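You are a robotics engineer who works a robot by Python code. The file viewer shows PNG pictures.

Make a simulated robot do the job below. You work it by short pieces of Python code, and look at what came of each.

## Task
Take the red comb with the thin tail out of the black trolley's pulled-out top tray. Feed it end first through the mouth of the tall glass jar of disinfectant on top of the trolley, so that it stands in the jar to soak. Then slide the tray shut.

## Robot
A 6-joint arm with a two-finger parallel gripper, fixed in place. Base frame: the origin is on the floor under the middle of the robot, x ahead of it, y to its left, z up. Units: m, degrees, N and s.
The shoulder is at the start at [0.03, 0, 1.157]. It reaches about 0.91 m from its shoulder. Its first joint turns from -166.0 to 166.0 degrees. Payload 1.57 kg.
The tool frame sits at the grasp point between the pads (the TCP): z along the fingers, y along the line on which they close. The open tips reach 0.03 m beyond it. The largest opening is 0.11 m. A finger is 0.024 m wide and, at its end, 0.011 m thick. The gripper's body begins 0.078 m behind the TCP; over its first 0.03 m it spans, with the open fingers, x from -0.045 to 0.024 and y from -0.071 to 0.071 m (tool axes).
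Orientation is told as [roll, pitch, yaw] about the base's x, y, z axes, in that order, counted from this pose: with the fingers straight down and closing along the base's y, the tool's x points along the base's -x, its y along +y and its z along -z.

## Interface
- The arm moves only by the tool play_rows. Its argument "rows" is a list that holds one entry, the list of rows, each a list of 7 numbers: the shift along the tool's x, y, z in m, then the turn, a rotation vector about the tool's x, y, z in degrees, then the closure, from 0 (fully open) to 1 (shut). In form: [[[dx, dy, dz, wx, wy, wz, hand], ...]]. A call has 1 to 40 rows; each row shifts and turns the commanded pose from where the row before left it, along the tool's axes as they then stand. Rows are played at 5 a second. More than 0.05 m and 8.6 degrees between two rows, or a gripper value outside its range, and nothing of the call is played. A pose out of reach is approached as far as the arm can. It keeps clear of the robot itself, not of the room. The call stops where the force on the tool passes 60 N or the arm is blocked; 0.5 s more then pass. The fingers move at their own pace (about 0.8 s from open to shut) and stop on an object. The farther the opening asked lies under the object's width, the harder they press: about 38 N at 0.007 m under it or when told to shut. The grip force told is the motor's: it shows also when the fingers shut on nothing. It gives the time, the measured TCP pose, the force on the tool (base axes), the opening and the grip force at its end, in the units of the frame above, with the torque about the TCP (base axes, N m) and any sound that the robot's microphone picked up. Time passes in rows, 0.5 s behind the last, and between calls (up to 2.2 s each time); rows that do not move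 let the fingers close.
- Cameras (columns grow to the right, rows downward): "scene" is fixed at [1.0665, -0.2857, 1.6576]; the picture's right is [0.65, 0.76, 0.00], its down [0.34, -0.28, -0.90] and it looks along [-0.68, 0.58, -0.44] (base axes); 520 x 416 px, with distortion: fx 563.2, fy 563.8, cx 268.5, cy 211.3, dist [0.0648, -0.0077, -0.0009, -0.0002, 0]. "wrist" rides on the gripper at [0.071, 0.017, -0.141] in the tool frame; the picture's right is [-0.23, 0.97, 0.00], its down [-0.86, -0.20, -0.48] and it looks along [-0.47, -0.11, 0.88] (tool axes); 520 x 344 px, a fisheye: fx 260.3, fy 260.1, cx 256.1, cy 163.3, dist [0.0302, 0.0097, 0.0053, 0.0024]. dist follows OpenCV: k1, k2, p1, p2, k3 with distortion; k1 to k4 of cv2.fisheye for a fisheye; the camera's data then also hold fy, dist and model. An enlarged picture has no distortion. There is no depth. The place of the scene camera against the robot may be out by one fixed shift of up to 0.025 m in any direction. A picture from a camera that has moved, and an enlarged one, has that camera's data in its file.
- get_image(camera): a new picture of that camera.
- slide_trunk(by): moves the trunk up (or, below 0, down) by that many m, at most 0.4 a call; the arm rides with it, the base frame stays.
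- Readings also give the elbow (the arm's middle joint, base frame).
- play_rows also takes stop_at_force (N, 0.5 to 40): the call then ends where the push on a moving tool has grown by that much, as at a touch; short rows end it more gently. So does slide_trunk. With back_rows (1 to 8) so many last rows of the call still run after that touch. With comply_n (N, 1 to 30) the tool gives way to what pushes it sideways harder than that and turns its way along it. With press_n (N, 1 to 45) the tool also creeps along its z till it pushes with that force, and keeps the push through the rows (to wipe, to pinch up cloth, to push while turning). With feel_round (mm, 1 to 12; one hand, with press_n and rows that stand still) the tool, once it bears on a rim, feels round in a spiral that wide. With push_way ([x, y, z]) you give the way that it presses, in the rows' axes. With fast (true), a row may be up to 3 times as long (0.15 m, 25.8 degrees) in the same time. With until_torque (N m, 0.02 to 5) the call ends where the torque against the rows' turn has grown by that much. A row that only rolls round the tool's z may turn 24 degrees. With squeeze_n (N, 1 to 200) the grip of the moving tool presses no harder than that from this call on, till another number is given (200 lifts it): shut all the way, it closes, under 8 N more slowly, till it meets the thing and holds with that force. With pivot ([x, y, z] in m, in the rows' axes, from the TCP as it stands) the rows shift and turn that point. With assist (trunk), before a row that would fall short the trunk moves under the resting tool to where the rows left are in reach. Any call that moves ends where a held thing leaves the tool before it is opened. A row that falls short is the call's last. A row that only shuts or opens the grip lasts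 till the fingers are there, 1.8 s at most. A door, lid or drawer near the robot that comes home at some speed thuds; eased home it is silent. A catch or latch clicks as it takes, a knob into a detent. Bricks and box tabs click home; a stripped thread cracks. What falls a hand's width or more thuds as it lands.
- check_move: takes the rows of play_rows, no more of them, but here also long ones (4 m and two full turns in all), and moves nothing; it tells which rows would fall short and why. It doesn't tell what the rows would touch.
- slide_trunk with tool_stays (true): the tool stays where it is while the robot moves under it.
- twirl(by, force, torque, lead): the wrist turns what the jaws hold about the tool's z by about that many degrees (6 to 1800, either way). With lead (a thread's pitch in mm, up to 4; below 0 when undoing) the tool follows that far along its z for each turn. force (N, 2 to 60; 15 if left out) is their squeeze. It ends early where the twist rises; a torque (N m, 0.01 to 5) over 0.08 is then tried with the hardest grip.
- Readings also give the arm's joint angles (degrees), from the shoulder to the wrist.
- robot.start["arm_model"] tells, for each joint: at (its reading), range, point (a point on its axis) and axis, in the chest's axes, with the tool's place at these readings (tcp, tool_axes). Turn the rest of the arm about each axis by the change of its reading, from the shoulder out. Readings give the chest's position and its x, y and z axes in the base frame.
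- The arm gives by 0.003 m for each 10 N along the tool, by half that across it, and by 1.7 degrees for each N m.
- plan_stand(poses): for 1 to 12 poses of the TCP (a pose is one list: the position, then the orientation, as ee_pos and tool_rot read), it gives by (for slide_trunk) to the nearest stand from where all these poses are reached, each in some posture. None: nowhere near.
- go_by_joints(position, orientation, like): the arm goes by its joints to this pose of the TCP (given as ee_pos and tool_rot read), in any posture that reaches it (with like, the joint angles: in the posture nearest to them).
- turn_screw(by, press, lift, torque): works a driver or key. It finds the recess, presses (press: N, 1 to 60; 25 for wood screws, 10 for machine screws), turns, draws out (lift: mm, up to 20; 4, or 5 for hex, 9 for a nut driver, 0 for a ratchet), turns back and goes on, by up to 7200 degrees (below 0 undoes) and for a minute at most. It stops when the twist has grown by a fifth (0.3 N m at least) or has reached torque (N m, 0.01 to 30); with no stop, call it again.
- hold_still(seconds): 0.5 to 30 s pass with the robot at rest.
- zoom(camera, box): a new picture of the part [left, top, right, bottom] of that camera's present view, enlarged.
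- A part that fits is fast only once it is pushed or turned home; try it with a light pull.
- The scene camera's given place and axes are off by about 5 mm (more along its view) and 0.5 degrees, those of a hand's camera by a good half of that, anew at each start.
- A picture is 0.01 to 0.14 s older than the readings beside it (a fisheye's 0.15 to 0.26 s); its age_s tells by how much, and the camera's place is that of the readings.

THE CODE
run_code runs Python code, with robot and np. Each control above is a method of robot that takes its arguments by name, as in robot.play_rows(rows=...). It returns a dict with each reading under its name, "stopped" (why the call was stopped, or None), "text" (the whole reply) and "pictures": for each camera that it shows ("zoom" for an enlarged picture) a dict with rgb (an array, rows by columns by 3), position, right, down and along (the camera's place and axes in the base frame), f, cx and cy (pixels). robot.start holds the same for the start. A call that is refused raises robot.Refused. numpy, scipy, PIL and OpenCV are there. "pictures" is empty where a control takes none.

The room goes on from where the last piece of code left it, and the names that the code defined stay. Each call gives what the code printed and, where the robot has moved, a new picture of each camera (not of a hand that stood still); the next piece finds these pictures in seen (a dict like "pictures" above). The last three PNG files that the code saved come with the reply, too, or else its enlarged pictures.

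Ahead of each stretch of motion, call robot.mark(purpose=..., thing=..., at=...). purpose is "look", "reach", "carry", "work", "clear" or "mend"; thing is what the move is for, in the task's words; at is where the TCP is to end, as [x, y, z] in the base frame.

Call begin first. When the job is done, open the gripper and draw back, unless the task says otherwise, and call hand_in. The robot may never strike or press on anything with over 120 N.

Request:
begin()

```text
The code runs in /workdir/runs/start0.
time: 0.0
ee_pos: [0.1373, 0.4951, 1.3372]
tool_rot: [0.0, 0.0, 0.0]
ft_force: [0.4, 0.3, 0.1]
wrist_torque: [-0.02, -0.02, 0.01]
finger_gap: 0.1102
gripper_force: 0.1
joint angles: [-77.8, 38.2, 0.0, 24.8, -70.2, 159.6, 7.6]
elbow: [0.08, 0.2395, 1.4063]
trunk travel left (down, up): [-0.15, 0.44]
chest position: [-0.0009, 0.0006, 1.1579]
chest axes: [[1.0, 0.0, 0.0], [0.0, 1.0, 0.0], [0.0, 0.0, 1.0]]
at 0 s; pictures: scene, wrist
```

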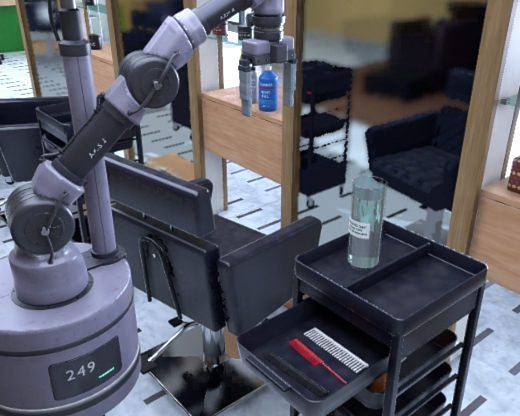

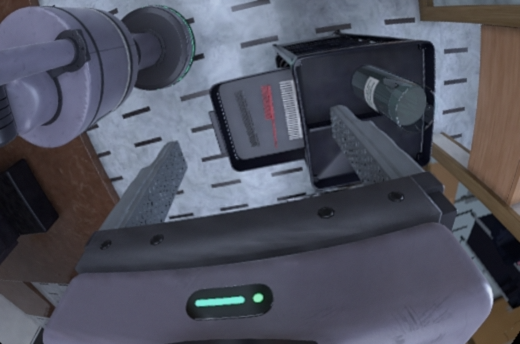

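```python
import pprint
s=robot.start
print(s.keys())
pprint.pprint(s['arm_model'])
for k,p in s['pictures'].items():
    print(k,{a:b for a,b in p.items() if a!='rgb'})
z1=robot.zoom(camera='scene',box=[230,280,400,416])
z2=robot.zoom(camera='scene',box=[290,160,450,288])
z3=robot.zoom(camera='wrist',box=[200,60,330,180])
for z in (z1,z2,z3):
    print(z['text']); p=z['pictures']['zoom']; print({a:b for a,b in p.items() if a!='rgb'},p['rgb'].shape)
```

```text
dict_keys(['stopped', 'text', 'time', 'ee_pos', 'tool_rot', 'ft_force', 'wrist_torque', 'finger_gap', 'gripper_force', 'joint angles', 'elbow', 'trunk travel left (down, up)', 'chest position', 'chest axes', 'pictures', 'arm_model'])
{'at': [-77.79, 38.24, 0.0, 24.82, -70.22, 159.61, 7.59],
 'axis': [[0.0, 0.0, -1.0],
          [-0.9774, 0.2115, 0.0],
          [0.0, 0.0, 0.0],
          [-0.9774, 0.2115, 0.0],
          [0.1885, 0.8714, 0.453],
          [-0.1141, 0.8586, -0.4999],
          [0.0, 0.0003, -1.0]],
 'point': [[0.03, 0.0, -0.1619],
           [0.03, 0.0, 0.0],
           [0.0435, 0.0623, 0.0809],
           [0.081, 0.2357, 0.2469],
           [0.0966, 0.3078, 0.3254],
           [0.1372, 0.4956, 0.423],
           [0.1372, 0.4956, 0.353]],
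 'range': [[-164.0, 164.0],
           [-84.0, 118.0],
           [0.0, 0.0],
           [2.0, 147.0],
           [-164.0, 164.0],
           [-164.0, 164.0],
           [-172.0, 172.0]],
 'slides': [False, False, False, False, False, False, False],
 'tcp': [0.1372, 0.4956, 0.18],
 'tool_axes': [[-1.0, 0.0002, 0.0], [0.0002, 1.0, 0.0003], [0.0, 0.0003, -1.0]]}
scene {'position': array([ 1.0665, -0.2857,  1.6576]), 'right': array([0.6474, 0.7622, 0.    ]), 'down': array([ 0.3354, -0.2849, -0.8979]), 'along': array([-0.6844,  0.5813, -0.4401]), 'f': 563.2, 'cx': 268.5, 'cy': 211.3, 'fy': 563.8, 'dist': array([ 0.0648, -0.0077, -0.0009, -0.0002,  0.    ]), 'model': 'radial', 'age_s': 0.097}
wrist {'position': array([0.067 , 0.512 , 1.4774]), 'right': array([2.263e-01, 9.741e-01, 1.000e-04]), 'down': array([ 0.8549, -0.1987,  0.4793]), 'along': array([ 0.4669, -0.1083, -0.8776]), 'f': 260.3, 'cx': 256.1, 'cy': 163.3, 'fy': 260.1, 'dist': array([0.0302, 0.0097, 0.0053, 0.0024]), 'model': 'fisheye', 'age_s': 0.205}
3.07 times; it has an f, cx and cy of its own
{'position': array([ 1.0665, -0.2857,  1.6576]), 'right': array([0.6474, 0.7622, 0.    ]), 'down': array([ 0.3354, -0.2849, -0.8979]), 'along': array([-0.6844,  0.5813, -0.4401]), 'f': 1728.8, 'cx': 117.9, 'cy': -207.9, 'age_s': 0.097} (417, 520, 3)
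3.27 times; it has an f, cx and cy of its own
{'position': array([ 1.0665, -0.2857,  1.6576]), 'right': array([0.6474, 0.7622, 0.    ]), 'down': array([ 0.3354, -0.2849, -0.8979]), 'along': array([-0.6844,  0.5813, -0.4401]), 'f': 1839.7, 'cx': -69.8, 'cy': 167.1, 'age_s': 0.097} (417, 520, 3)
3.73 times; it has an f, cx and cy of its own
{'position': array([0.067 , 0.512 , 1.4774]), 'right': array([2.263e-01, 9.741e-01, 1.000e-04]), 'down': array([ 0.8549, -0.1987,  0.4793]), 'along': array([ 0.4669, -0.1083, -0.8776]), 'f': 970.8, 'cx': 222.8, 'cy': 435.5, 'age_s': 0.205} (520, 520, 3)
at 0 s; pictures: 002_zoom.png, 003_zoom.png, 004_zoom.png
```

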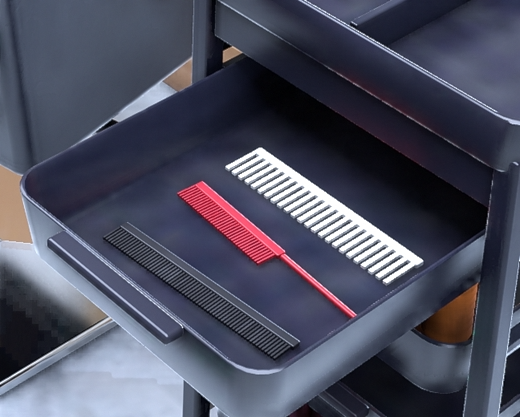

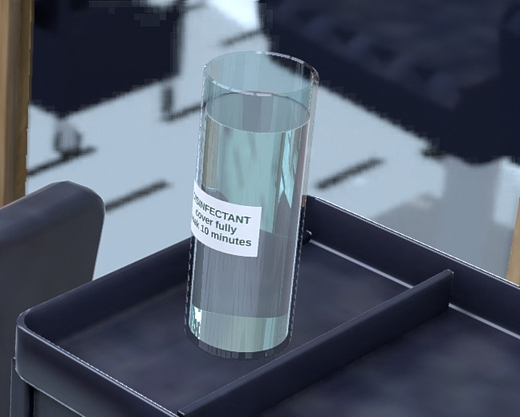

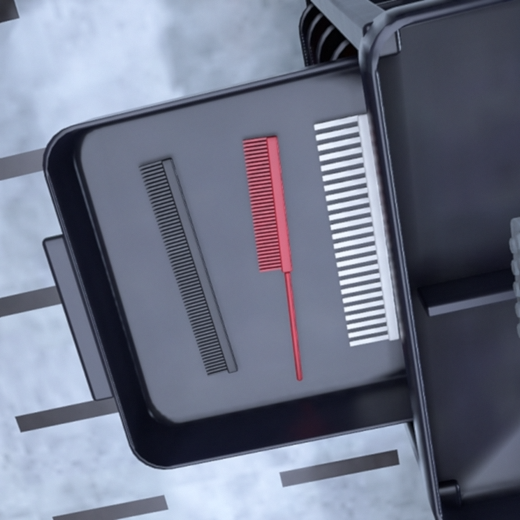

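```python
import cv2
from PIL import Image, ImageDraw
from scipy.spatial.transform import Rotation as Rot
def ray(p,u,v):
    if 'dist' in p:
        K=np.array([[p['f'],0,p['cx']],[0,p['fy'],p['cy']],[0,0,1.]])
        pt=np.array([[[u,v]]],float)
        if p['model']=='fisheye': x,y=cv2.fisheye.undistortPoints(pt,K,np.array(p['dist']))[0,0]
        else: x,y=cv2.undistortPoints(pt,K,np.array(p['dist']))[0,0]
    else: x,y=(u-p['cx'])/p['f'],(v-p['cy'])/p['f']
    d=x*np.array(p['right'])+y*np.array(p['down'])+np.array(p['along'])
    return np.array(p['position']),d/np.linalg.norm(d)
def tri(*rs):
    A=np.zeros((3,3));b=np.zeros(3)
    for o,d in rs:
        M=np.eye(3)-np.outer(d,d);A+=M;b+=M@o
    X=np.linalg.solve(A,b)
    return X,[np.linalg.norm(np.cross(X-o,d)) for o,d in rs]
def onz(r,z):
    o,d=r; return o+d*(z-o[2])/d[2]
def proj(p,X):
    X=np.atleast_2d(X)-p['position']
    c=np.stack([X@p['right'],X@p['down'],X@p['along']],1)
    if 'dist' in p:
        K=np.array([[p['f'],0,p['cx']],[0,p['fy'],p['cy']],[0,0,1.]])
        if p['model']=='fisheye': return cv2.fisheye.projectPoints(c[None],np.zeros(3),np.zeros(3),K,np.array(p['dist']))[0][0]
        return cv2.projectPoints(c,np.zeros(3),np.zeros(3),K,np.array(p['dist']))[0][:,0]
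    return np.stack([c[:,0]/c[:,2]*p['f']+p['cx'],c[:,1]/c[:,2]*p['f']+p['cy']],1)
np.set_printoptions(precision=4,suppress=True)
S1=z1['pictures']['zoom'];S2=z2['pictures']['zoom'];W1=z3['pictures']['zoom']
pairs={'red spine end':((203,181),(275,137)),'red teeth end':((178,194),(243,140)),'red teeth near':((258,264),(260,271)),'red shoulder':((284,251),(291,271)),
'blk spine far':((127,222),(171,158)),'blk spine near':((299,342),(237,371)),'white teeth far':((225,167),(315,124)),'white teeth near':((386,285),(350,346)),
'handle far':((48,241),(44,239)),'handle near':((165,339),(94,401))}
for k,(a,b) in pairs.items(): print(k,*tri(ray(S1,*a),ray(W1,*b)))
def Z(cam,box): return robot.zoom(camera=cam,box=box)['pictures']['zoom']
W2=Z('wrist',[330,40,450,160])
W3=Z('wrist',[270,20,450,200])
S3=Z('scene',[330,165,410,229])
```

```text
red spine end [0.2272 0.5177 0.7251] [np.float64(0.0024449466751788815), np.float64(0.002444946675178751)]
red teeth end [0.2241 0.4931 0.7226] [np.float64(0.0018477478540216855), np.float64(0.001847747854021696)]
red teeth near [0.3284 0.484  0.7227] [np.float64(0.0017248360290350673), np.float64(0.0017248360290350823)]
red shoulder [0.3331 0.5084 0.7253] [np.float64(0.0015640537478294153), np.float64(0.0015640537478294452)]
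blk spine far [0.2245 0.4367 0.7241] [np.float64(0.0019269635250109066), np.float64(0.0019269635250108179)]
blk spine near [0.4103 0.4463 0.7246] [np.float64(0.0015775107742815621), np.float64(0.0015775107742813203)]
white teeth far [0.2243 0.5479 0.7227] [np.float64(0.0010522591462690466), np.float64(0.0010522591462692934)]
white teeth near [0.41   0.5437 0.7224] [np.float64(0.0011559907141422308), np.float64(0.0011559907141421206)]
handle far [0.2496 0.3359 0.777 ] [np.float64(0.002195613578299812), np.float64(0.002195613578299808)]
handle near [0.3854 0.3336 0.7793] [np.float64(0.0019075341042358084), np.float64(0.0019075341042356425)]
at 0 s; pictures: 005_zoom.png, 006_zoom.png, 007_zoom.png
```

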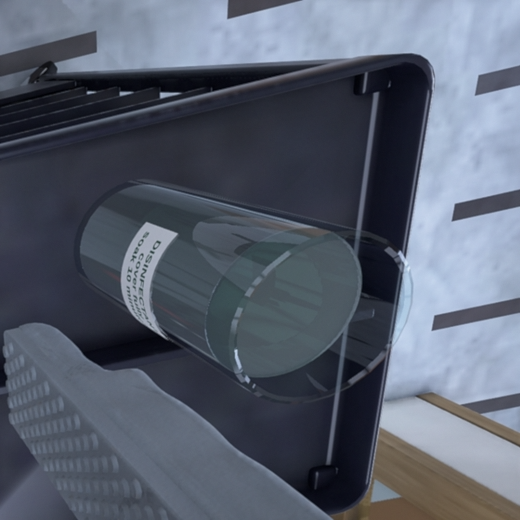

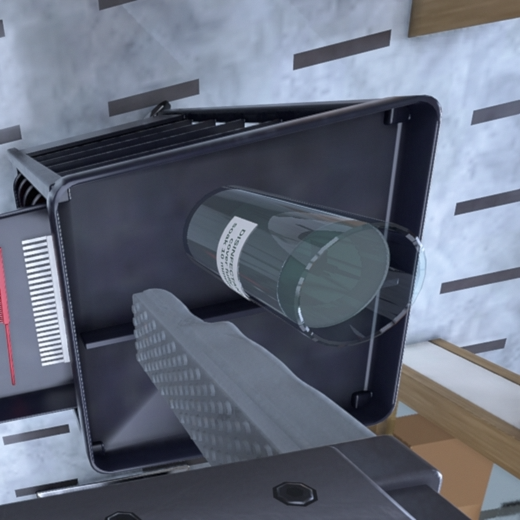

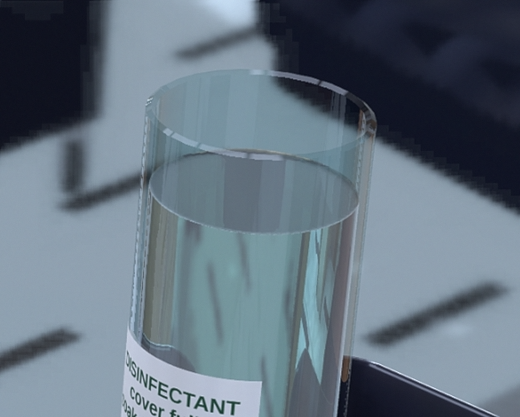

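```python
from scipy.optimize import least_squares
def fitcirc(obs,x0):
    def res(q):
        r=[]
        for p,pts in obs:
            for u,v in pts:
                X=onz(ray(p,u,v),q[2]); r.append(np.hypot(X[0]-q[0],X[1]-q[1])-q[3])
        return r
    o=least_squares(res,x0); return o.x,np.abs(o.fun).max()
mS=[(146,104),(160,85),(200,72),(257,69),(310,78),(350,94),(376,123),(365,143),(320,158),(265,160),(210,150),(165,131)]
mW=[(233,360),(238,315),(258,280),(290,250),(340,231),(380,238),(405,258),(413,290),(400,335),(368,375),(325,398),(285,402),(250,391)]
print('mouth',fitcirc([(S3,mS),(W2,mW)],[0.25,0.75,1.1,0.045]))
lS=[(149,182),(190,157),(255,151),(320,166),(358,200),(330,225),(265,233),(200,222)]
lW=[(207,320),(220,275),(260,243),(310,230),(345,242),(361,280),(345,330),(300,367),(255,376),(220,358)]
print('liquid',fitcirc([(S3,lS),(W2,lW)],[0.25,0.75,1.05,0.045]))
bS=[(185,330),(195,348),(220,360),(250,361),(278,352),(290,338)]
bW=[(74,250),(82,220),(105,193),(135,180),(80,275)]
print('base',fitcirc([(S2,bS),(W2,bW)],[0.25,0.75,.87,0.045]))
S4=Z('scene',[220,30,320,130])
tcp=np.array(s['ee_pos'])
im=Image.fromarray(S4['rgb']);d=ImageDraw.Draw(im)
for sy in(-1,1):
  for sx in (-1,1):
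    for t in (0,0.011):
      u,v=proj(S4,tcp+[sx*0.012,sy*(0.055+t),-0.03])[0]; d.ellipse([u-2,v-2,u+2,v+2],fill='red'); print(sy,sx,t,u,v)
im.save('a.png')
```

```text
mouth (array([0.2324, 0.7567, 1.0963, 0.044 ]), np.float64(0.0025363683814662863))
liquid (array([0.2325, 0.7564, 1.0634, 0.0398]), np.float64(0.0033918491119027255))
base (array([0.2322, 0.7553, 0.8618, 0.0435]), np.float64(0.0018664169765291796))
-1 -1 0 144.0933071297502 354.28200269404675
-1 -1 0.011 127.08815768484041 358.28885862637236
-1 1 0 173.30014950364335 364.65910090844704
-1 1 0.011 156.2177007895972 368.776331916207
1 -1 0 304.8309974033556 316.40801811616467
1 -1 0.011 320.0287599329919 312.82702959576227
1 1 0 334.6472765898756 325.7710348136732
1 1 0.011 349.89132597401897 322.0968968807074
at 0 s; pictures: a.png
```

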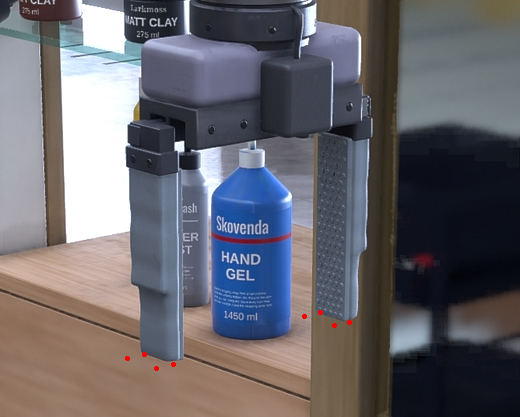

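```python
S5=Z('scene',[280,210,500,386])
W4=Z('wrist',[260,40,380,200])
S6=Z('scene',[225,0,325,80])
am=s['arm_model']
AT=np.array(am['at']);AX=np.array(am['axis']);PT=np.array(am['point']);RG=np.array(am['range'])
def fk(q,chest=np.array(s['chest position']),pts=False):
    R=np.eye(3);t=np.zeros(3);P=[]
    for i in range(7):
        P.append(R@PT[i]+t+chest)
        if i==2: continue
        Ri=Rot.from_rotvec(AX[i]/np.linalg.norm(AX[i])*np.radians(q[i]-AT[i])).as_matrix()
        t=t+R@(PT[i]-Ri@PT[i]);R=R@Ri
    out=(R@np.array(am['tcp'])+t+chest,R@np.array(am['tool_axes']).T)
    return out+(np.array(P),) if pts else out
R0=np.diag([-1.,1,-1])
def Rof(rpy): return Rot.from_euler('xyz',rpy,degrees=True).as_matrix()@R0
def rpyof(R): return Rot.from_matrix(R@R0.T).as_euler('xyz',degrees=True)
idx=[0,1,3,4,5,6]
def ik(p,R,q0,chest):
    def res(x):
        q=np.zeros(7);q[idx]=x;a,b=fk(q,chest)
        return np.r_[a-p,0.3*Rot.from_matrix(b@R.T).as_rotvec()]
    o=least_squares(res,np.array(q0,float)[idx]);q=np.zeros(7);q[idx]=o.x
    return q,np.linalg.norm(o.fun)
print(fk(s['joint angles']))
print('tail tip',onz(ray(W1,300,380),0.724),'tail root',onz(ray(W1,287.5,272),0.724),'head end',onz(ray(W1,275,137),0.724))
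print(robot.plan_stand(poses=[[0.41,0.505,0.75,0,0,0],[0.41,0.505,0.9,0,0,0]])['text'])
```

```text
(array([0.1362, 0.4961, 1.3383]), array([[-1.    , -0.    ,  0.0001],
       [-0.    ,  1.    ,  0.0014],
       [-0.0001,  0.0014, -1.    ]]))
tail tip [0.43   0.4958 0.724 ] tail root [0.3327 0.5042 0.724 ] head end [0.2259 0.5158 0.724 ]
by: None
at 0 s; pictures: scene, wrist, 009_zoom.png, 010_zoom.png, 011_zoom.png
```

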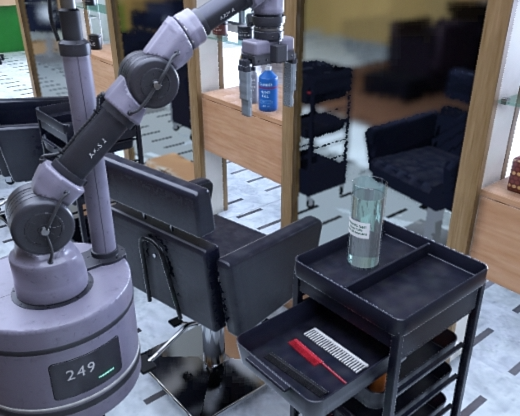

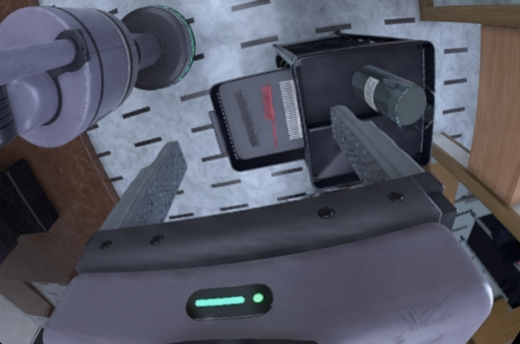

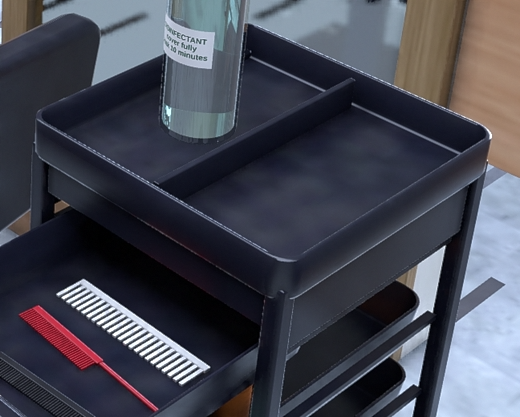

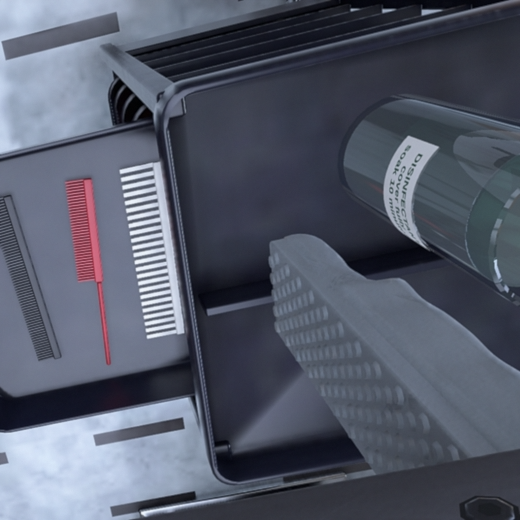

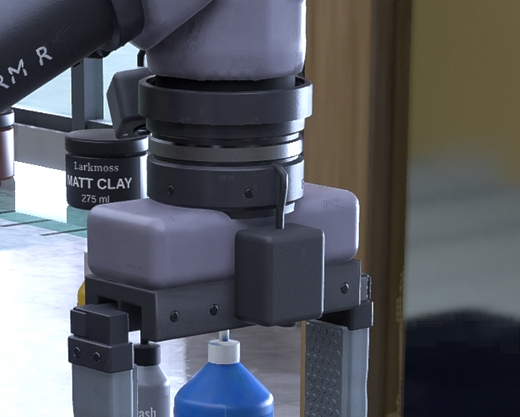

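```python
ch0=np.array(s['chest position'])
for tz in (0,-0.1,-0.15):
  for p in ([0.41,0.5,0.75],[0.41,0.5,0.9],[0.36,0.5,0.75]):
    q,e=ik(np.array(p),Rof([0,0,-5]),s['joint angles'],ch0+[0,0,tz]); print(tz,p,q,round(e,4))
for p in ([0.41,0.5,0.75,0,0,-5],[0.41,0.5,0.9,0,0,-5],[0.36,0.5,0.75,0,0,-5]):
    print(p,robot.plan_stand(poses=[p])['text'])
print('front-left corner',tri(ray(S5,38,113),ray(W4,165,91)))
print('front-right corner',tri(ray(S5,285,261),ray(W4,221,481)))
print('divider front',tri(ray(S5,156,182),ray(W4,198,296)))
for u,v in ((163,130),(187,300),(210,450)): print('edge',onz(ray(W4,u,v),0.90))
for u,v in ((60,136),(150,185),(250,246)): print('edgeS',onz(ray(S5,u,v),0.90))
print('tray corner L',tri(ray(S1,21,183),ray(W1,52,137)),'R',tri(ray(S1,262,373),ray(W1,143,463)))
```

```text
0 [0.41, 0.5, 0.75] [-52.6663  87.0411   0.      36.7976 -17.9474  65.8491  39.7295] 0.0
0 [0.41, 0.5, 0.9] [-52.6662  67.1447   0.      50.4704 -20.4678  73.46    37.2089] 0.0
0 [0.36, 0.5, 0.75] [-56.4711  79.4909   0.      53.9949 -14.3731  54.2498  47.1088] 0.0
-0.1 [0.41, 0.5, 0.75] [-52.6663  72.5108   0.      48.7427 -18.9709  68.9965  38.706 ] 0.0
-0.1 [0.41, 0.5, 0.9] [-52.6658  92.8474   0.     -22.0474 -54.3572 140.5391   3.3191] 0.0
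-0.1 [0.36, 0.5, 0.75] [-56.4711  66.2848   0.      62.3837 -16.1136  60.0157  45.3681] 0.0
-0.15 [0.41, 0.5, 0.75] [-52.6662  67.1447   0.      50.4704 -20.4678  73.46    37.2089] 0.0
-0.15 [0.41, 0.5, 0.9] [-52.6658  85.8356   0.     -16.6386 -56.8483 143.8155   0.828 ] 0.0
-0.15 [0.36, 0.5, 0.75] [-56.4705 109.7901   0.     -38.3992 -53.4997 139.3799   7.9813] 0.0
[0.41, 0.5, 0.75, 0, 0, -5] by: None
[0.41, 0.5, 0.9, 0, 0, -5] by: 0.0
[0.36, 0.5, 0.75, 0, 0, -5] by: -0.1
front-left corner (array([0.1437, 0.5844, 0.9018]), [np.float64(0.005637300496962916), np.float64(0.0056373004969626946)])
front-right corner (array([0.4874, 0.58  , 0.9025]), [np.float64(0.0013965964643900789), np.float64(0.0013965964643900528)])
divider front (array([0.3099, 0.5903, 0.8918]), [np.float64(0.00844891110956485), np.float64(0.00844891110956496)])
edge [0.1664 0.5745 0.9   ]
edge [0.3022 0.5732 0.9   ]
edge [0.4515 0.5735 0.9   ]
edgeS [0.194  0.5773 0.9   ]
edgeS [0.3199 0.5818 0.9   ]
edgeS [0.4501 0.5782 0.9   ]
tray corner L (array([0.1806, 0.3636, 0.7752]), [np.float64(0.0017154146299038014), np.float64(0.0017154146299037973)]) R (array([0.4517, 0.3592, 0.7803]), [np.float64(0.005013393094712736), np.float64(0.005013393094712853)])
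at 0 s; pictures: scene, wrist
```

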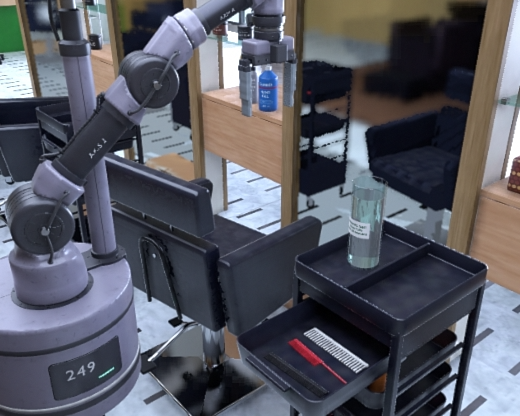

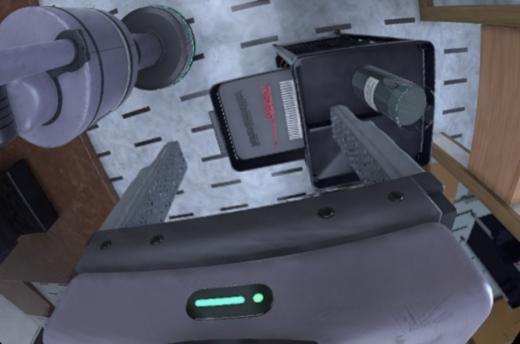

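```python
from scipy.spatial.transform import Slerp
def rows_from(p,R,poses):
    rows=[]
    for (p2,R2,h) in poses:
        rows.append([*map(float,R.T@(np.array(p2)-p)),*map(float,Rot.from_matrix(R.T@R2).as_rotvec(degrees=True)),float(h)])
        p,R=np.array(p2),R2
    return rows
P0=np.array(s['ee_pos']);Rc=Rof(s['tool_rot'])
def Rh(az,pitch):  # fingers point along azimuth az, pitch below level, tool x downward
    a,p=np.radians(az),np.radians(pitch)
    z=np.array([np.cos(a)*np.cos(p),np.sin(a)*np.cos(p),-np.sin(p)])
    x=np.array([-np.cos(a)*np.sin(p),-np.sin(a)*np.sin(p),-np.cos(p)])
    return np.stack([x,np.cross(z,x),z],1)
for th in (0,10,15):
    Rg=Rof([0,th,-5]); tip=np.array([0.412,0.498,0.721]); pg=tip-0.03*Rg[:,2]
    print(th,Rg[:,2],ik(pg,Rg,[-52,87,0,36,-18,65,40],ch0),ik(pg,Rg,[-52,87,0,36,-18,65,40],ch0-[0,0,0.1]))
    r=robot.check_move(rows=[rows_from(P0,Rc,[(pg+[0,-0.01,0.15],Rg,.7),(pg,Rg,.7)])]); print(r['text'])
for az in (45,60,75,90,105,120,135):
    for tz in (0,-0.1):
        R=Rh(az,10); p=np.array([0.232,0.757,1.11])-0.03*R[:,2]
        q=[-52,67,0,50,-20,73,37]; Rs=Slerp([0,1],Rot.from_matrix([Rof([0,0,-5]),R])); pa=np.array([0.41,0.5,0.9]); Q=[]
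        for t in np.linspace(0,1,15):
            q,e=ik(pa+(p+[0,0,0.22]-pa)*t,Rs(t).as_matrix(),q,ch0+[0,0,tz]);Q.append(q)
        q1=q
        for t in np.linspace(0,1,6):
            q,e=ik(p+[0,0,0.22*(1-t)],R,q,ch0+[0,0,tz]);Q.append(q)
        Q=np.array(Q)
        print(az,tz,q1.round(0),q.round(0),round(e,4),'min j5',Q[:,5].min().round(0),'step',np.abs(np.diff(Q,axis=0)).max().round(0))
```

```text
0 [ 0.  0. -1.] (array([-52.4105,  86.7237,   0.    ,  37.2989, -17.8757,  65.6259,
        39.5453]), np.float64(1.7669014041092775e-07)) (array([-52.4104,  72.2986,   0.    ,  49.0048, -18.9508,  68.9355,
        38.4702]), np.float64(3.0262091030568573e-09))
every row is in reach
10 [-0.173   0.0151 -0.9848] (array([-48.9205,  98.365 ,   0.    ,  12.6855, -17.3983,  87.972 ,
        25.5638]), np.float64(0.009119880027405394)) (array([-48.9115,  82.4291,   0.    ,  28.1203, -18.2446,  90.0104,
        24.8287]), np.float64(1.9872639012693492e-07))
would fall short: row 2 (row 2: the arm is stretched; short by 0.038 m and 0.0 degrees; the last pose is in reach with the trunk moved by -0.05 m; with assist the robot looks for a place from which the rows are in reach)
15 [-0.2578  0.0226 -0.9659] (array([-47.3213,  98.5339,   0.    ,  12.6689, -14.6301,  90.4755,
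        22.1153]), np.float64(0.020631256139067227)) (array([-47.298 ,  90.1607,   0.    ,  12.645 , -20.595 , 103.6236,
        18.1717]), np.float64(0.006536550670246999))
would fall short: row 2 (row 2: the arm is stretched; short by 0.104 m and 0.0 degrees; no clear posture reaches the last pose from here; it does with the tool turned by [29.0, -3.0, -8.0] degrees about the base axes; with assist the robot looks for a place from which the rows are in reach)
45 0 [-89.  40.   0.  60. -99.  50.  81.] [ -89.   54.    0.   76. -130.   57.  120.] 0.0 min j5 50.0 step 10.0
45 -0.1 [-89.  43.   0.  36. -81.  56.  51.] [ -89.   45.    0.   73. -119.   52.  106.] 0.0 min j5 50.0 step 15.0
60 0 [ -83.   32.    0.   74. -109.   26.  101.] [ -83.   48.    0.   87. -157.   47.  143.] 0.0 min j5 26.0 step 15.0
60 -0.1 [-83.  32.   0.  56. -69.  29.  56.] [ -83.   39.    0.   85. -143.   36.  133.] 0.0 min j5 26.0 step 20.0
75 0 [ -75.   30.    0.   78. -182.    9.  178.] [ -75.   47.    0.   91. -191.   44.  169.] 0.0 min j5 7.0 step 36.0
75 -0.1 [-75.  29.   0.  61.  -3.  12.  -3.] [-75.  37.   0.  89.   7. -29.   8.] 0.0 min j5 -29.0 step 21.0
90 0 [ -67.   32.    0.   74.   96.   26. -114.] [ -67.   48.    0.   87.  132.   47. -168.] 0.0 min j5 7.0 step 45.0
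90 -0.1 [-67.  32.   0.  56.  54.  30. -71.] [ -67.   39.    0.   85.  124.   36. -151.] 0.0 min j5 21.0 step 20.0
105 0 [ -61.   40.    0.   60.   73.   50. -107.] [ -61.   54.    0.   76.  100.   57. -150.] 0.0 min j5 19.0 step 23.0
105 -0.1 [-61.  43.   0.  36.  51.  56. -81.] [ -61.   45.    0.   73.   91.   52. -134.] 0.0 min j5 33.0 step 16.0
120 0 [-57.  59.   0.  25.  54.  76. -99.] [ -57.   64.    0.   53.   74.   72. -136.] 0.0 min j5 29.0 step 25.0
120 -0.1 [-58.  57.   0.  13.  48.  77. -85.] [-57.  92.   0. -24.  46.  82. -86.] 0.0 min j5 43.0 step 31.0
135 0 [ -56.   66.    0.   13.   52.   91. -104.] [ -55.   84.    0.   13.   54.   91. -122.] 0.0197 min j5 37.0 step 22.0
135 -0.1 [-56.  59.   0.  13.  52.  88. -96.] [ -55.   76.    0.   13.   53.   92. -114.] 0.0253 min j5 51.0 step 19.0
at 0 s; pictures: scene, wrist
```

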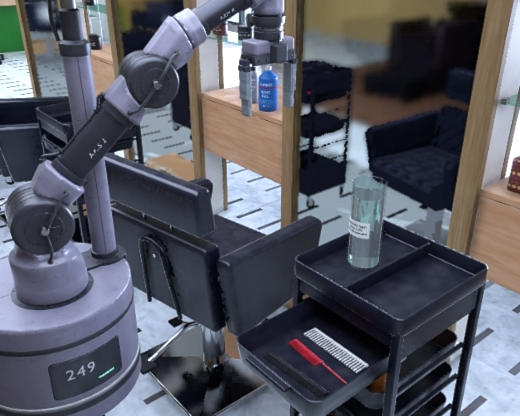

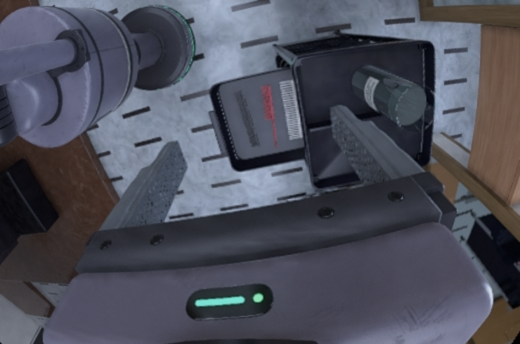

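```python
cur={'p':P0.copy(),'R':Rc.copy(),'h':0.0}
def ease(n):
    t=np.linspace(0,1,n+1)[1:]; return 3*t**2-2*t**3
def line(p,R,h,n,p0=None,R0_=None,h0=None,e=True):
    p0=cur['p'] if p0 is None else p0; R0_=cur['R'] if R0_ is None else R0_; h0=cur['h'] if h0 is None else h0
    sl=Slerp([0,1],Rot.from_matrix([R0_,R])); T=ease(n) if e else np.linspace(0,1,n+1)[1:]
    return [(p0+(np.array(p)-p0)*t,sl(min(t,1)).as_matrix(),h0+(h-h0)*t) for t in T]
def play(poses,**kw):
    global last
    rows=rows_from(cur['p'],cur['R'],poses)
    r=robot.play_rows(rows=[rows],**kw); last=r
    print(r['text'])
    if r['stopped']: cur.update(p=np.array(r['ee_pos']),R=Rof(r['tool_rot']),h=poses[-1][2])
    else: cur.update(p=np.array(poses[-1][0]),R=poses[-1][1],h=poses[-1][2])
    return r
pre=np.array([0.412,0.492,0.845]);Rg=Rof([0,0,-6])
ps=line(pre,Rg,0.7,18)
print(robot.check_move(rows=[rows_from(cur['p'],cur['R'],ps)])['text'])
robot.mark(purpose='reach',thing='red comb with the thin tail',at=pre.tolist())
r=play(ps)
```

```text
every row is in reach
time: 4.0
ee_pos: [0.4124, 0.4926, 0.8454]
tool_rot: [-0.2, 0.1, -5.8]
ft_force: [0.2, -1.7, 0.1]
wrist_torque: [0.0, -0.01, -0.02]
finger_gap: 0.0331
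gripper_force: 0.0
joint angles: [-52.1, 71.9, 0.0, 50.9, -18.4, 67.4, 39.5]
elbow: [0.2375, 0.2643, 1.2305]
joints allow a turn about the tool's z of: [130.0, -210.0]
trunk travel left (down, up): [-0.15, 0.44]
chest position: [-0.0008, 0.0006, 1.1579]
chest axes: [[1.0, 0.0, -0.0001], [0.0, 1.0, 0.0], [0.0001, 0.0, 1.0]]
at 4 s; pictures: scene, wrist
```

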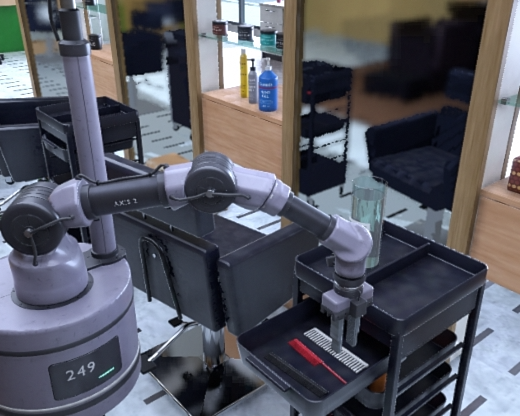

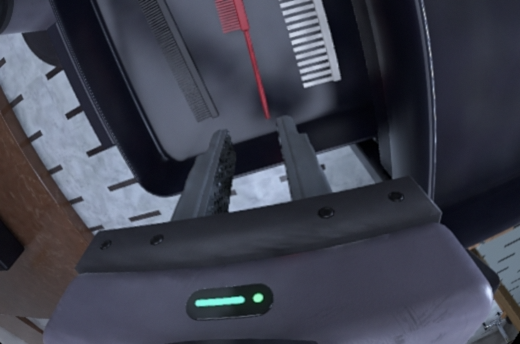

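```python
Wb=seen['wrist']
W5=Z('wrist',[190,0,340,150])
W6=Z('wrist',[330,20,510,200])
S7=Z('scene',[300,260,420,390])
print(W5['position'])
```

```text
[0.344  0.5149 0.9855]
at 4 s; pictures: 025_zoom.png, 026_zoom.png, 027_zoom.png
```

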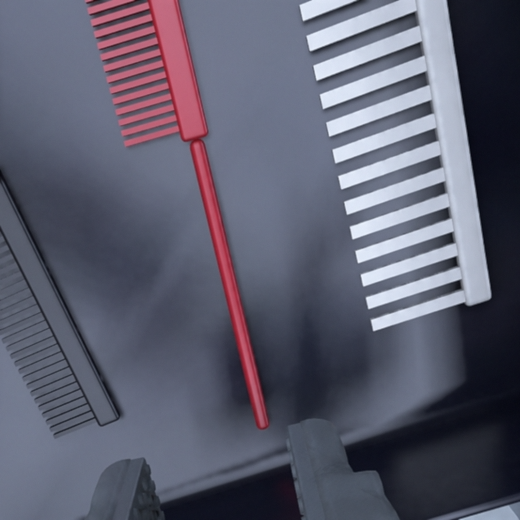

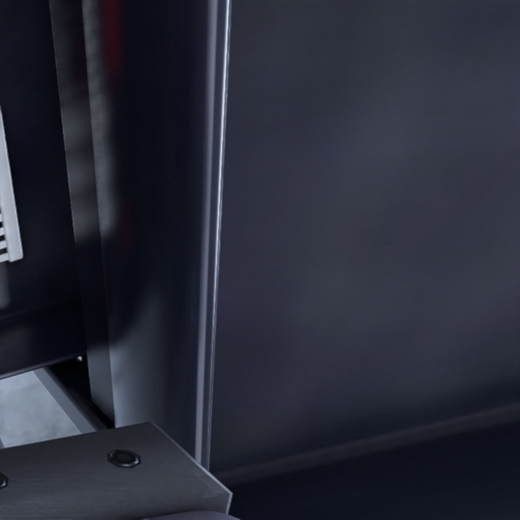

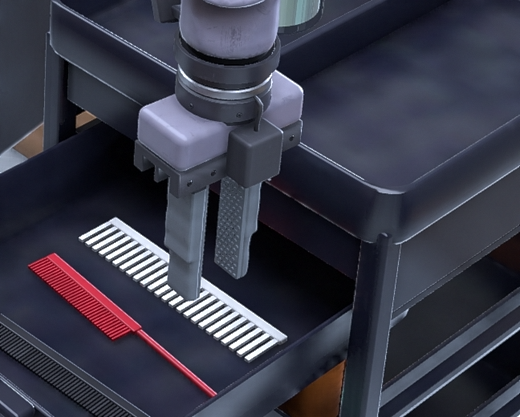

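```python
print('tip',tri(ray(W5,264,429),ray(W1,300,380.5)))
print('root',tri(ray(W5,196.5,140),ray(W1,287.5,272)))
print('tooth',tri(ray(W5,126,147),ray(W1,260,271.5)),tri(ray(W5,126,147),ray(S1,258,264)))
print('white tooth',tri(ray(W5,373,331),ray(W1,350,346)),tri(ray(W5,373,331),ray(S1,386,285)))
for z in (0.715,0.72,0.725): print(z,onz(ray(W5,264,429),z),onz(ray(W5,196.5,140),z), np.linalg.norm(onz(ray(W5,222,281),z)-onz(ray(W5,236,278),z)))
for z in (0.895,0.90,0.905):
  print(z,[onz(ray(W6,u,v),z) for u,v in ((208,10),(203,220),(195,460))],[onz(ray(W6,u,v),z) for u,v in ((230,10),(209,460))])
print('lower edge',[onz(ray(W6,u,v),0.86) for u,v in ((84,10),(113,420))])
# rail corner in tool frame
Rn=Rof(last['tool_rot']);pn=np.array(last['ee_pos'])
for u,v in ((150,422),(232,493)):
    o,d=ray(W6,u,v);o=Rn.T@(o-pn);d=Rn.T@d;print('rail',o+d*(0.024-o[0])/d[0])
for u,v in ((143,459),(105,467),(288,425),(330,421)):
    o,d=ray(W5,u,v);o=Rn.T@(o-pn);d=Rn.T@d;print('tip',o+d*(0.03-o[2])/d[2])
```

```text
tip (array([0.4373, 0.496 , 0.7094]), [np.float64(0.0006078001876998866), np.float64(0.0006078001876999124)])
root (array([0.3384, 0.5046, 0.7078]), [np.float64(0.0005740125383757161), np.float64(0.0005740125383755824)])
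tooth (array([0.3329, 0.4824, 0.7074]), [np.float64(0.0004930171045853364), np.float64(0.000493017104585205)]) (array([0.3325, 0.4841, 0.7254]), [np.float64(0.0013573761164348992), np.float64(0.0013573761164347826)])
white tooth (array([0.4141, 0.5437, 0.7119]), [np.float64(0.0004584913991440177), np.float64(0.00045849139914401824)]) (array([0.4114, 0.5431, 0.7241]), [np.float64(0.0003613298749900805), np.float64(0.00036132987499001314)])
0.715 [0.4352 0.4969 0.715 ] [0.3385 0.5054 0.715 ] 0.0048478083729537
0.72 [0.4335 0.4972 0.72  ] [0.3386 0.5056 0.72  ] 0.00475820008509872
0.725 [0.4318 0.4976 0.725 ] [0.3387 0.5058 0.725 ] 0.004668591797243747
0.895 [array([0.3389, 0.5736, 0.895 ]), array([0.3726, 0.5737, 0.895 ]), array([0.4355, 0.5734, 0.895 ])] [array([0.3401, 0.577 , 0.895 ]), array([0.4367, 0.577 , 0.895 ])]
0.9 [array([0.3392, 0.5703, 0.9   ]), array([0.371 , 0.5705, 0.9   ]), array([0.4304, 0.5702, 0.9   ])] [array([0.3403, 0.5735, 0.9   ]), array([0.4316, 0.5736, 0.9   ])]
0.905 [array([0.3395, 0.5671, 0.905 ]), array([0.3694, 0.5672, 0.905 ]), array([0.4254, 0.567 , 0.905 ])] [array([0.3405, 0.5701, 0.905 ]), array([0.4265, 0.5701, 0.905 ])]
lower edge [array([0.3277, 0.5695, 0.86  ]), array([0.4429, 0.5683, 0.86  ])]
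rail [ 0.024   0.0514 -0.08  ]
rail [ 0.024   0.0518 -0.098 ]
tip [ 0.0113 -0.0198  0.03  ]
tip [ 0.0114 -0.0293  0.03  ]
tip [0.0117 0.0156 0.03  ]
tip [0.0105 0.0253 0.03  ]
at 4 s; pictures: none, as the robot has not moved
```

```python
Rg=Rof([0,0,-5.1])
a=np.array([0.418,0.4995,0.762]);b=np.array([0.418,0.4995,0.732])
ps=line(a,Rg,0.8,6); ps2=line(b,Rg,0.8,15,p0=a,R0_=Rg,h0=0.8,e=False)
c=robot.check_move(rows=[rows_from(cur['p'],cur['R'],ps+ps2)])['text'];print(c)
if 'every row' in c:
    robot.mark(purpose='reach',thing='red comb with the thin tail',at=[0.418,0.4995,0.747])
    r=play(ps)
    r=play(ps2,stop_at_force=3)
```

```text
every row is in reach
time: 5.6
ee_pos: [0.4175, 0.4997, 0.7625]
tool_rot: [0.2, -0.1, -5.2]
ft_force: [1.0, -0.4, -0.6]
wrist_torque: [-0.01, -0.02, -0.01]
finger_gap: 0.0221
gripper_force: 0.1
joint angles: [-52.2, 86.0, 0.0, 36.5, -18.5, 67.3, 39.2]
elbow: [0.2406, 0.2723, 1.1456]
joints allow a turn about the tool's z of: [130.0, -210.0]
trunk travel left (down, up): [-0.15, 0.44]
chest position: [-0.0008, 0.0007, 1.1579]
chest axes: [[1.0, 0.0, -0.0001], [0.0, 1.0, -0.0001], [0.0001, 0.0001, 1.0]]
time: 9.0
ee_pos: [0.4179, 0.4998, 0.737]
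tool_rot: [0.3, -0.2, -5.2]
ft_force: [0.1, 0.3, -0.2]
wrist_torque: [-0.02, 0.02, -0.01]
finger_gap: 0.0221
gripper_force: 0.4
joint angles: [-52.2, 91.1, 0.0, 30.4, -18.9, 68.4, 38.8]
elbow: [0.2396, 0.2733, 1.1139]
joints allow a turn about the tool's z of: [130.0, -210.0]
trunk travel left (down, up): [-0.15, 0.44]
chest position: [-0.0009, 0.0006, 1.1579]
chest axes: [[1.0, 0.0, 0.0], [0.0, 1.0, 0.0], [0.0, 0.0, 1.0]]
stopped in row 15: the force on the tool changed by as much as was asked; the commanded pose now lies on the row's line, as far along as the tool got
at 9 s; pictures: scene, wrist
```

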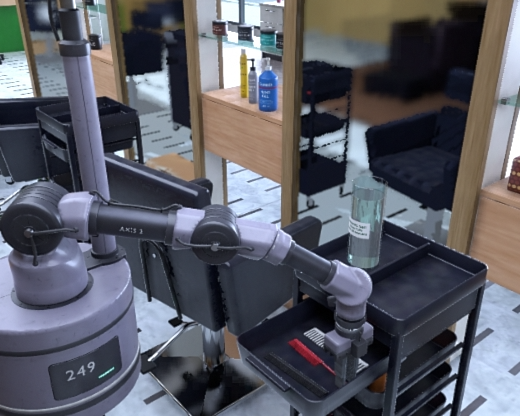

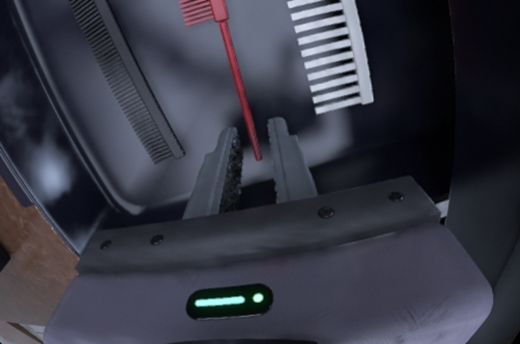

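```python
W7=Z('wrist',[205,95,305,195])
W8=Z('wrist',[160,0,340,180])
S8=Z('scene',[300,300,400,400])
```

```text
at 9 s; pictures: 032_zoom.png, 033_zoom.png, 034_zoom.png
```

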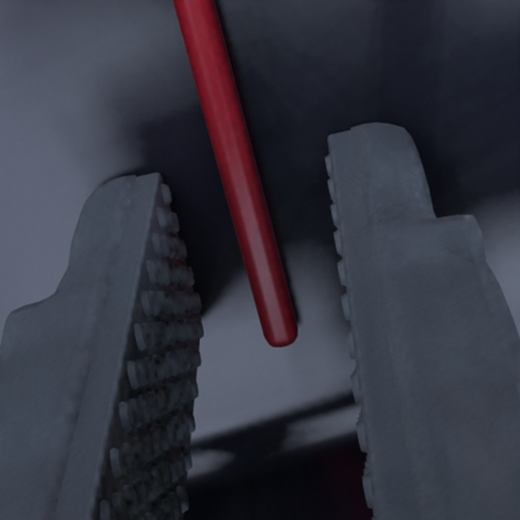

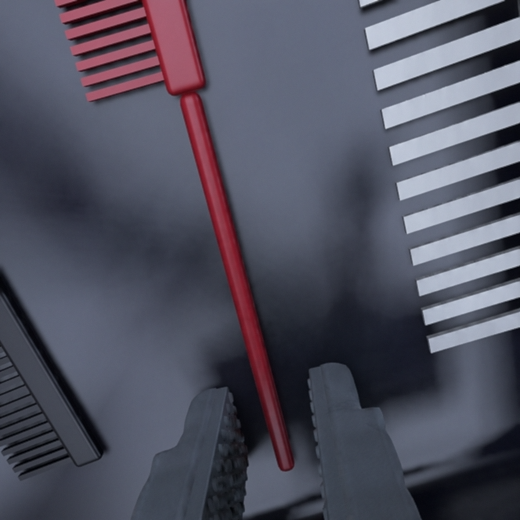

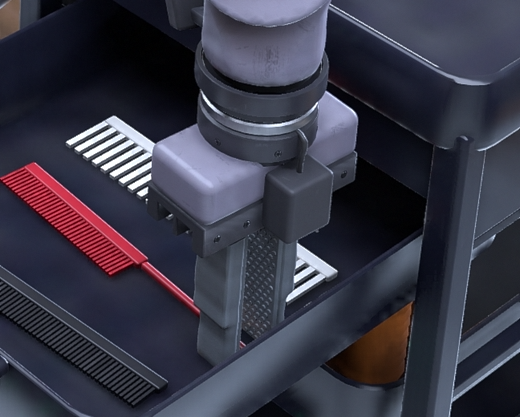

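```python
Rn=Rof(last['tool_rot']);pn=np.array(last['ee_pos']); POSE3=(pn,Rn)
for u,v in ((287,470),(189,95)):
    X=onz(ray(W8,u,v),0.7095);print(X,Rn.T@(X-pn))
cur['R']=Rg; cur['p']=np.array([0.418,0.4995,0.737])
robot.mark(purpose='reach',thing='red comb with the thin tail',at=cur['p'].tolist())
r=play([(cur['p'],Rg,1.0),(cur['p'],Rg,1.0)],squeeze_n=25)
if r['finger_gap']>0.0008:
    up=np.array([0.416,0.492,0.85])
    robot.mark(purpose='carry',thing='red comb with the thin tail',at=up.tolist())
    r=play(line(up,Rg,1.0,8))
    W9=Z('wrist',[160,0,340,180]); S9=Z('scene',[270,270,400,374])
```

```text
[0.4345 0.4968 0.7095] [-0.0167 -0.0016  0.0276]
[0.3356 0.5056 0.7095] [ 0.0826 -0.0018  0.0272]
time: 10.8
ee_pos: [0.4178, 0.4996, 0.7371]
tool_rot: [0.0, 0.0, -5.0]
ft_force: [0.4, -0.1, 0.0]
mean force: [-0.18, 0.09, 0.16]
wrist_torque: [-0.04, -0.02, 0.02]
finger_gap: 0.0041
gripper_force: 23.1
joint angles: [-52.2, 91.4, 0.0, 29.7, -19.1, 69.2, 38.3]
elbow: [0.2401, 0.2722, 1.1133]
joints allow a turn about the tool's z of: [130.0, -210.0]
trunk travel left (down, up): [-0.15, 0.44]
chest position: [-0.0009, 0.0006, 1.1579]
chest axes: [[1.0, 0.0, 0.0], [0.0, 1.0, 0.0], [0.0, 0.0, 1.0]]
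time: 12.8
ee_pos: [0.4166, 0.4914, 0.8513]
tool_rot: [0.0, 0.0, -5.0]
ft_force: [0.4, -0.4, -0.5]
wrist_torque: [-0.02, -0.05, 0.0]
finger_gap: 0.0041
gripper_force: 23.0
joint angles: [-51.9, 71.7, 0.0, 50.3, -18.7, 68.0, 38.3]
elbow: [0.2369, 0.2655, 1.232]
joints allow a turn about the tool's z of: [130.0, -210.0]
trunk travel left (down, up): [-0.15, 0.44]
chest position: [-0.0009, 0.0005, 1.1579]
chest axes: [[1.0, 0.0, 0.0], [0.0, 1.0, 0.0001], [0.0, -0.0001, 1.0]]
at 13 s; pictures: scene, wrist, 037_zoom.png, 038_zoom.png
```

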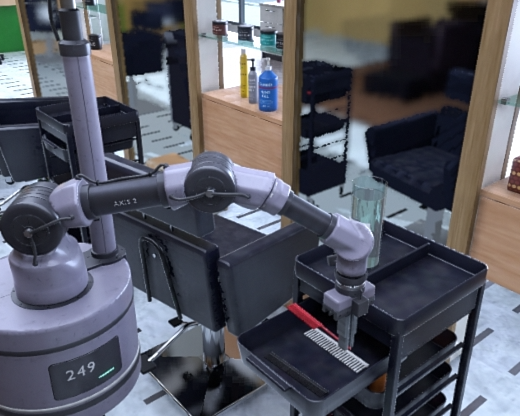

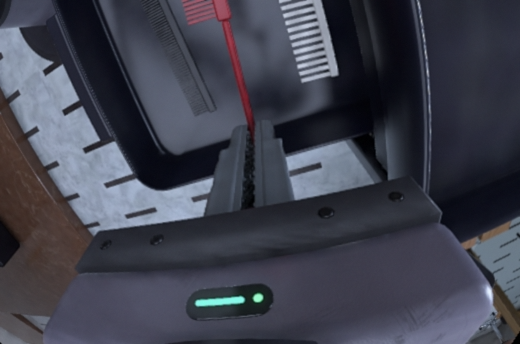

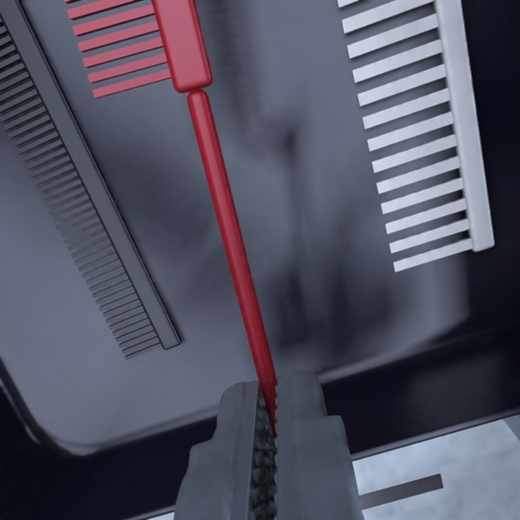

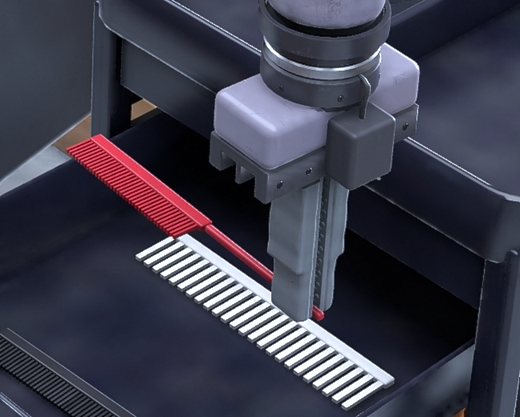

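```python
POSE4=(np.array(last['ee_pos']),Rof(last['tool_rot']))
def corr(p,x):
    sc=abs(p['position'][0]-1.0665)<1e-3
    d=x[:6] if sc else x[6:12]
    M=np.stack([p['right'],p['down'],p['along']],1)
    q=dict(p);q['position']=p['position']+M@d[:3]
    M2=M@Rot.from_rotvec(d[3:]).as_matrix()
    q['right'],q['down'],q['along']=M2.T
    return q
tracks={
'tip':[(W1,300,380.5),(W5,264,429),(W8,287,470)],
'root':[(W1,287.5,272),(W5,196.5,140),(W8,189,95),(S8,141,262)],
'tooth':[(W1,260,271.5),(W5,126,147),(W8,88,102),(S1,258,264),(S8,111,276)],
'wtooth':[(W1,350,346),(W5,373,331),(W8,431,353),(W9,396,272),(S1,386,285)],
'blknear':[(W1,237,371),(W5,119,418),(W8,102,456),(W9,182,343),(S1,299,342),(S8,167,381)],
'redend':[(W1,275,137),(S1,203,181)],'redend2':[(W1,243,140),(S1,178,194)],
'blkfar':[(W1,171,158),(S1,127,222)],'wfar':[(W1,315,124),(S1,225,167)],
'hfar':[(W1,44,239),(S1,48,241)],'hnear':[(W1,94,401),(S1,165,339)]}
names=list(tracks)
known=[(S4,tcp+[0,0,-0.03],proj(S4,tcp+[0,0,-0.03])[0]+[10.5,-5]),
(S9,POSE4[0]+POSE4[1]@[-0.0165,0,0.0275],np.array([323,317.])),
(W7,POSE3[0]+POSE3[1]@[0.012,0,0.03],np.array([246,154.]))]
def res(x):
    r=[]
    for i,k in enumerate(names):
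        X=x[20+3*i:23+3*i]
        for p,u,v in tracks[k]: r+=list((proj(corr(p,x),X)[0]-[u,v])/2)
        if k in('tip','root','tooth','wtooth','blknear','redend','redend2','blkfar','wfar'): r.append((X[2]-0.710)/0.0015)
    for p,X,uv in known: r+=list((proj(corr(p,x),X)[0]-uv)/2.5)
    cx,cy,zm,rm,zl,rl,zb,rb=x[12:20]
    for obs,z,rr in (([(S3,mS),(W2,mW)],zm,rm),([(S3,lS),(W2,lW)],zl,rl),([(S2,bS),(W2,bW)],zb,rb)):
        for p,pts in obs:
            q=corr(p,x)
            for u,v in pts:
                X=onz(ray(q,u,v),z);r.append((np.hypot(X[0]-cx,X[1]-cy)-rr)/0.002)
    r+=list(x[:3]/0.015)+list(x[3:6]/0.009)+list(x[6:9]/0.003)+list(x[9:12]/0.005)
    return np.array(r)
x0=np.r_[np.zeros(12),0.232,0.757,1.096,0.044,1.063,0.04,0.862,0.044,np.concatenate([tri(*[ray(*o) for o in tracks[k]])[0] for k in names])]
o=least_squares(res,x0,x_scale=0.01);XB=o.x
sd=np.sqrt(np.diag(np.linalg.inv(o.jac.T@o.jac)))
print('cams',XB[:12]);print('jar',XB[12:20],sd[12:20]);print('rms',o.fun.std(),np.abs(o.fun).max())
for i,k in enumerate(names):print(k,XB[20+3*i:23+3*i])
for nm,(u,v) in {'spine end':(102,135),'teeth end':(66,151),'root':(208,226)}.items():
    X=onz(ray(corr(S9,XB),u,v),POSE4[0][2]-0.026);print(nm,POSE4[1].T@(X-POSE4[0]))
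```

```text
cams [-0.008   0.0037 -0.0218 -0.0017  0.0026 -0.0042 -0.0002  0.0007 -0.0008
  0.0044  0.0022 -0.0048]
jar [0.2313 0.76   1.0909 0.0447 1.0573 0.0404 0.8507 0.0438] [0.0011 0.0012 0.0012 0.0004 0.0012 0.0005 0.0016 0.0009]
rms 0.6730634282035237 3.105349601284445
tip [0.4353 0.4971 0.7093]
root [0.3358 0.5053 0.7104]
tooth [0.3302 0.483  0.7101]
wtooth [0.4128 0.5456 0.7092]
blknear [0.4131 0.4466 0.7105]
redend [0.2263 0.518  0.7103]
redend2 [0.2234 0.4926 0.7095]
blkfar [0.2239 0.4352 0.71  ]
wfar [0.2234 0.5486 0.7096]
hfar [0.25   0.3323 0.764 ]
hnear [0.3879 0.3308 0.7663]
spine end [0.1907 0.0043 0.026 ]
teeth end [ 0.1902 -0.0245  0.026 ]
root [ 0.0817 -0.0005  0.026 ]
at 13 s; pictures: none, as the robot has not moved
```

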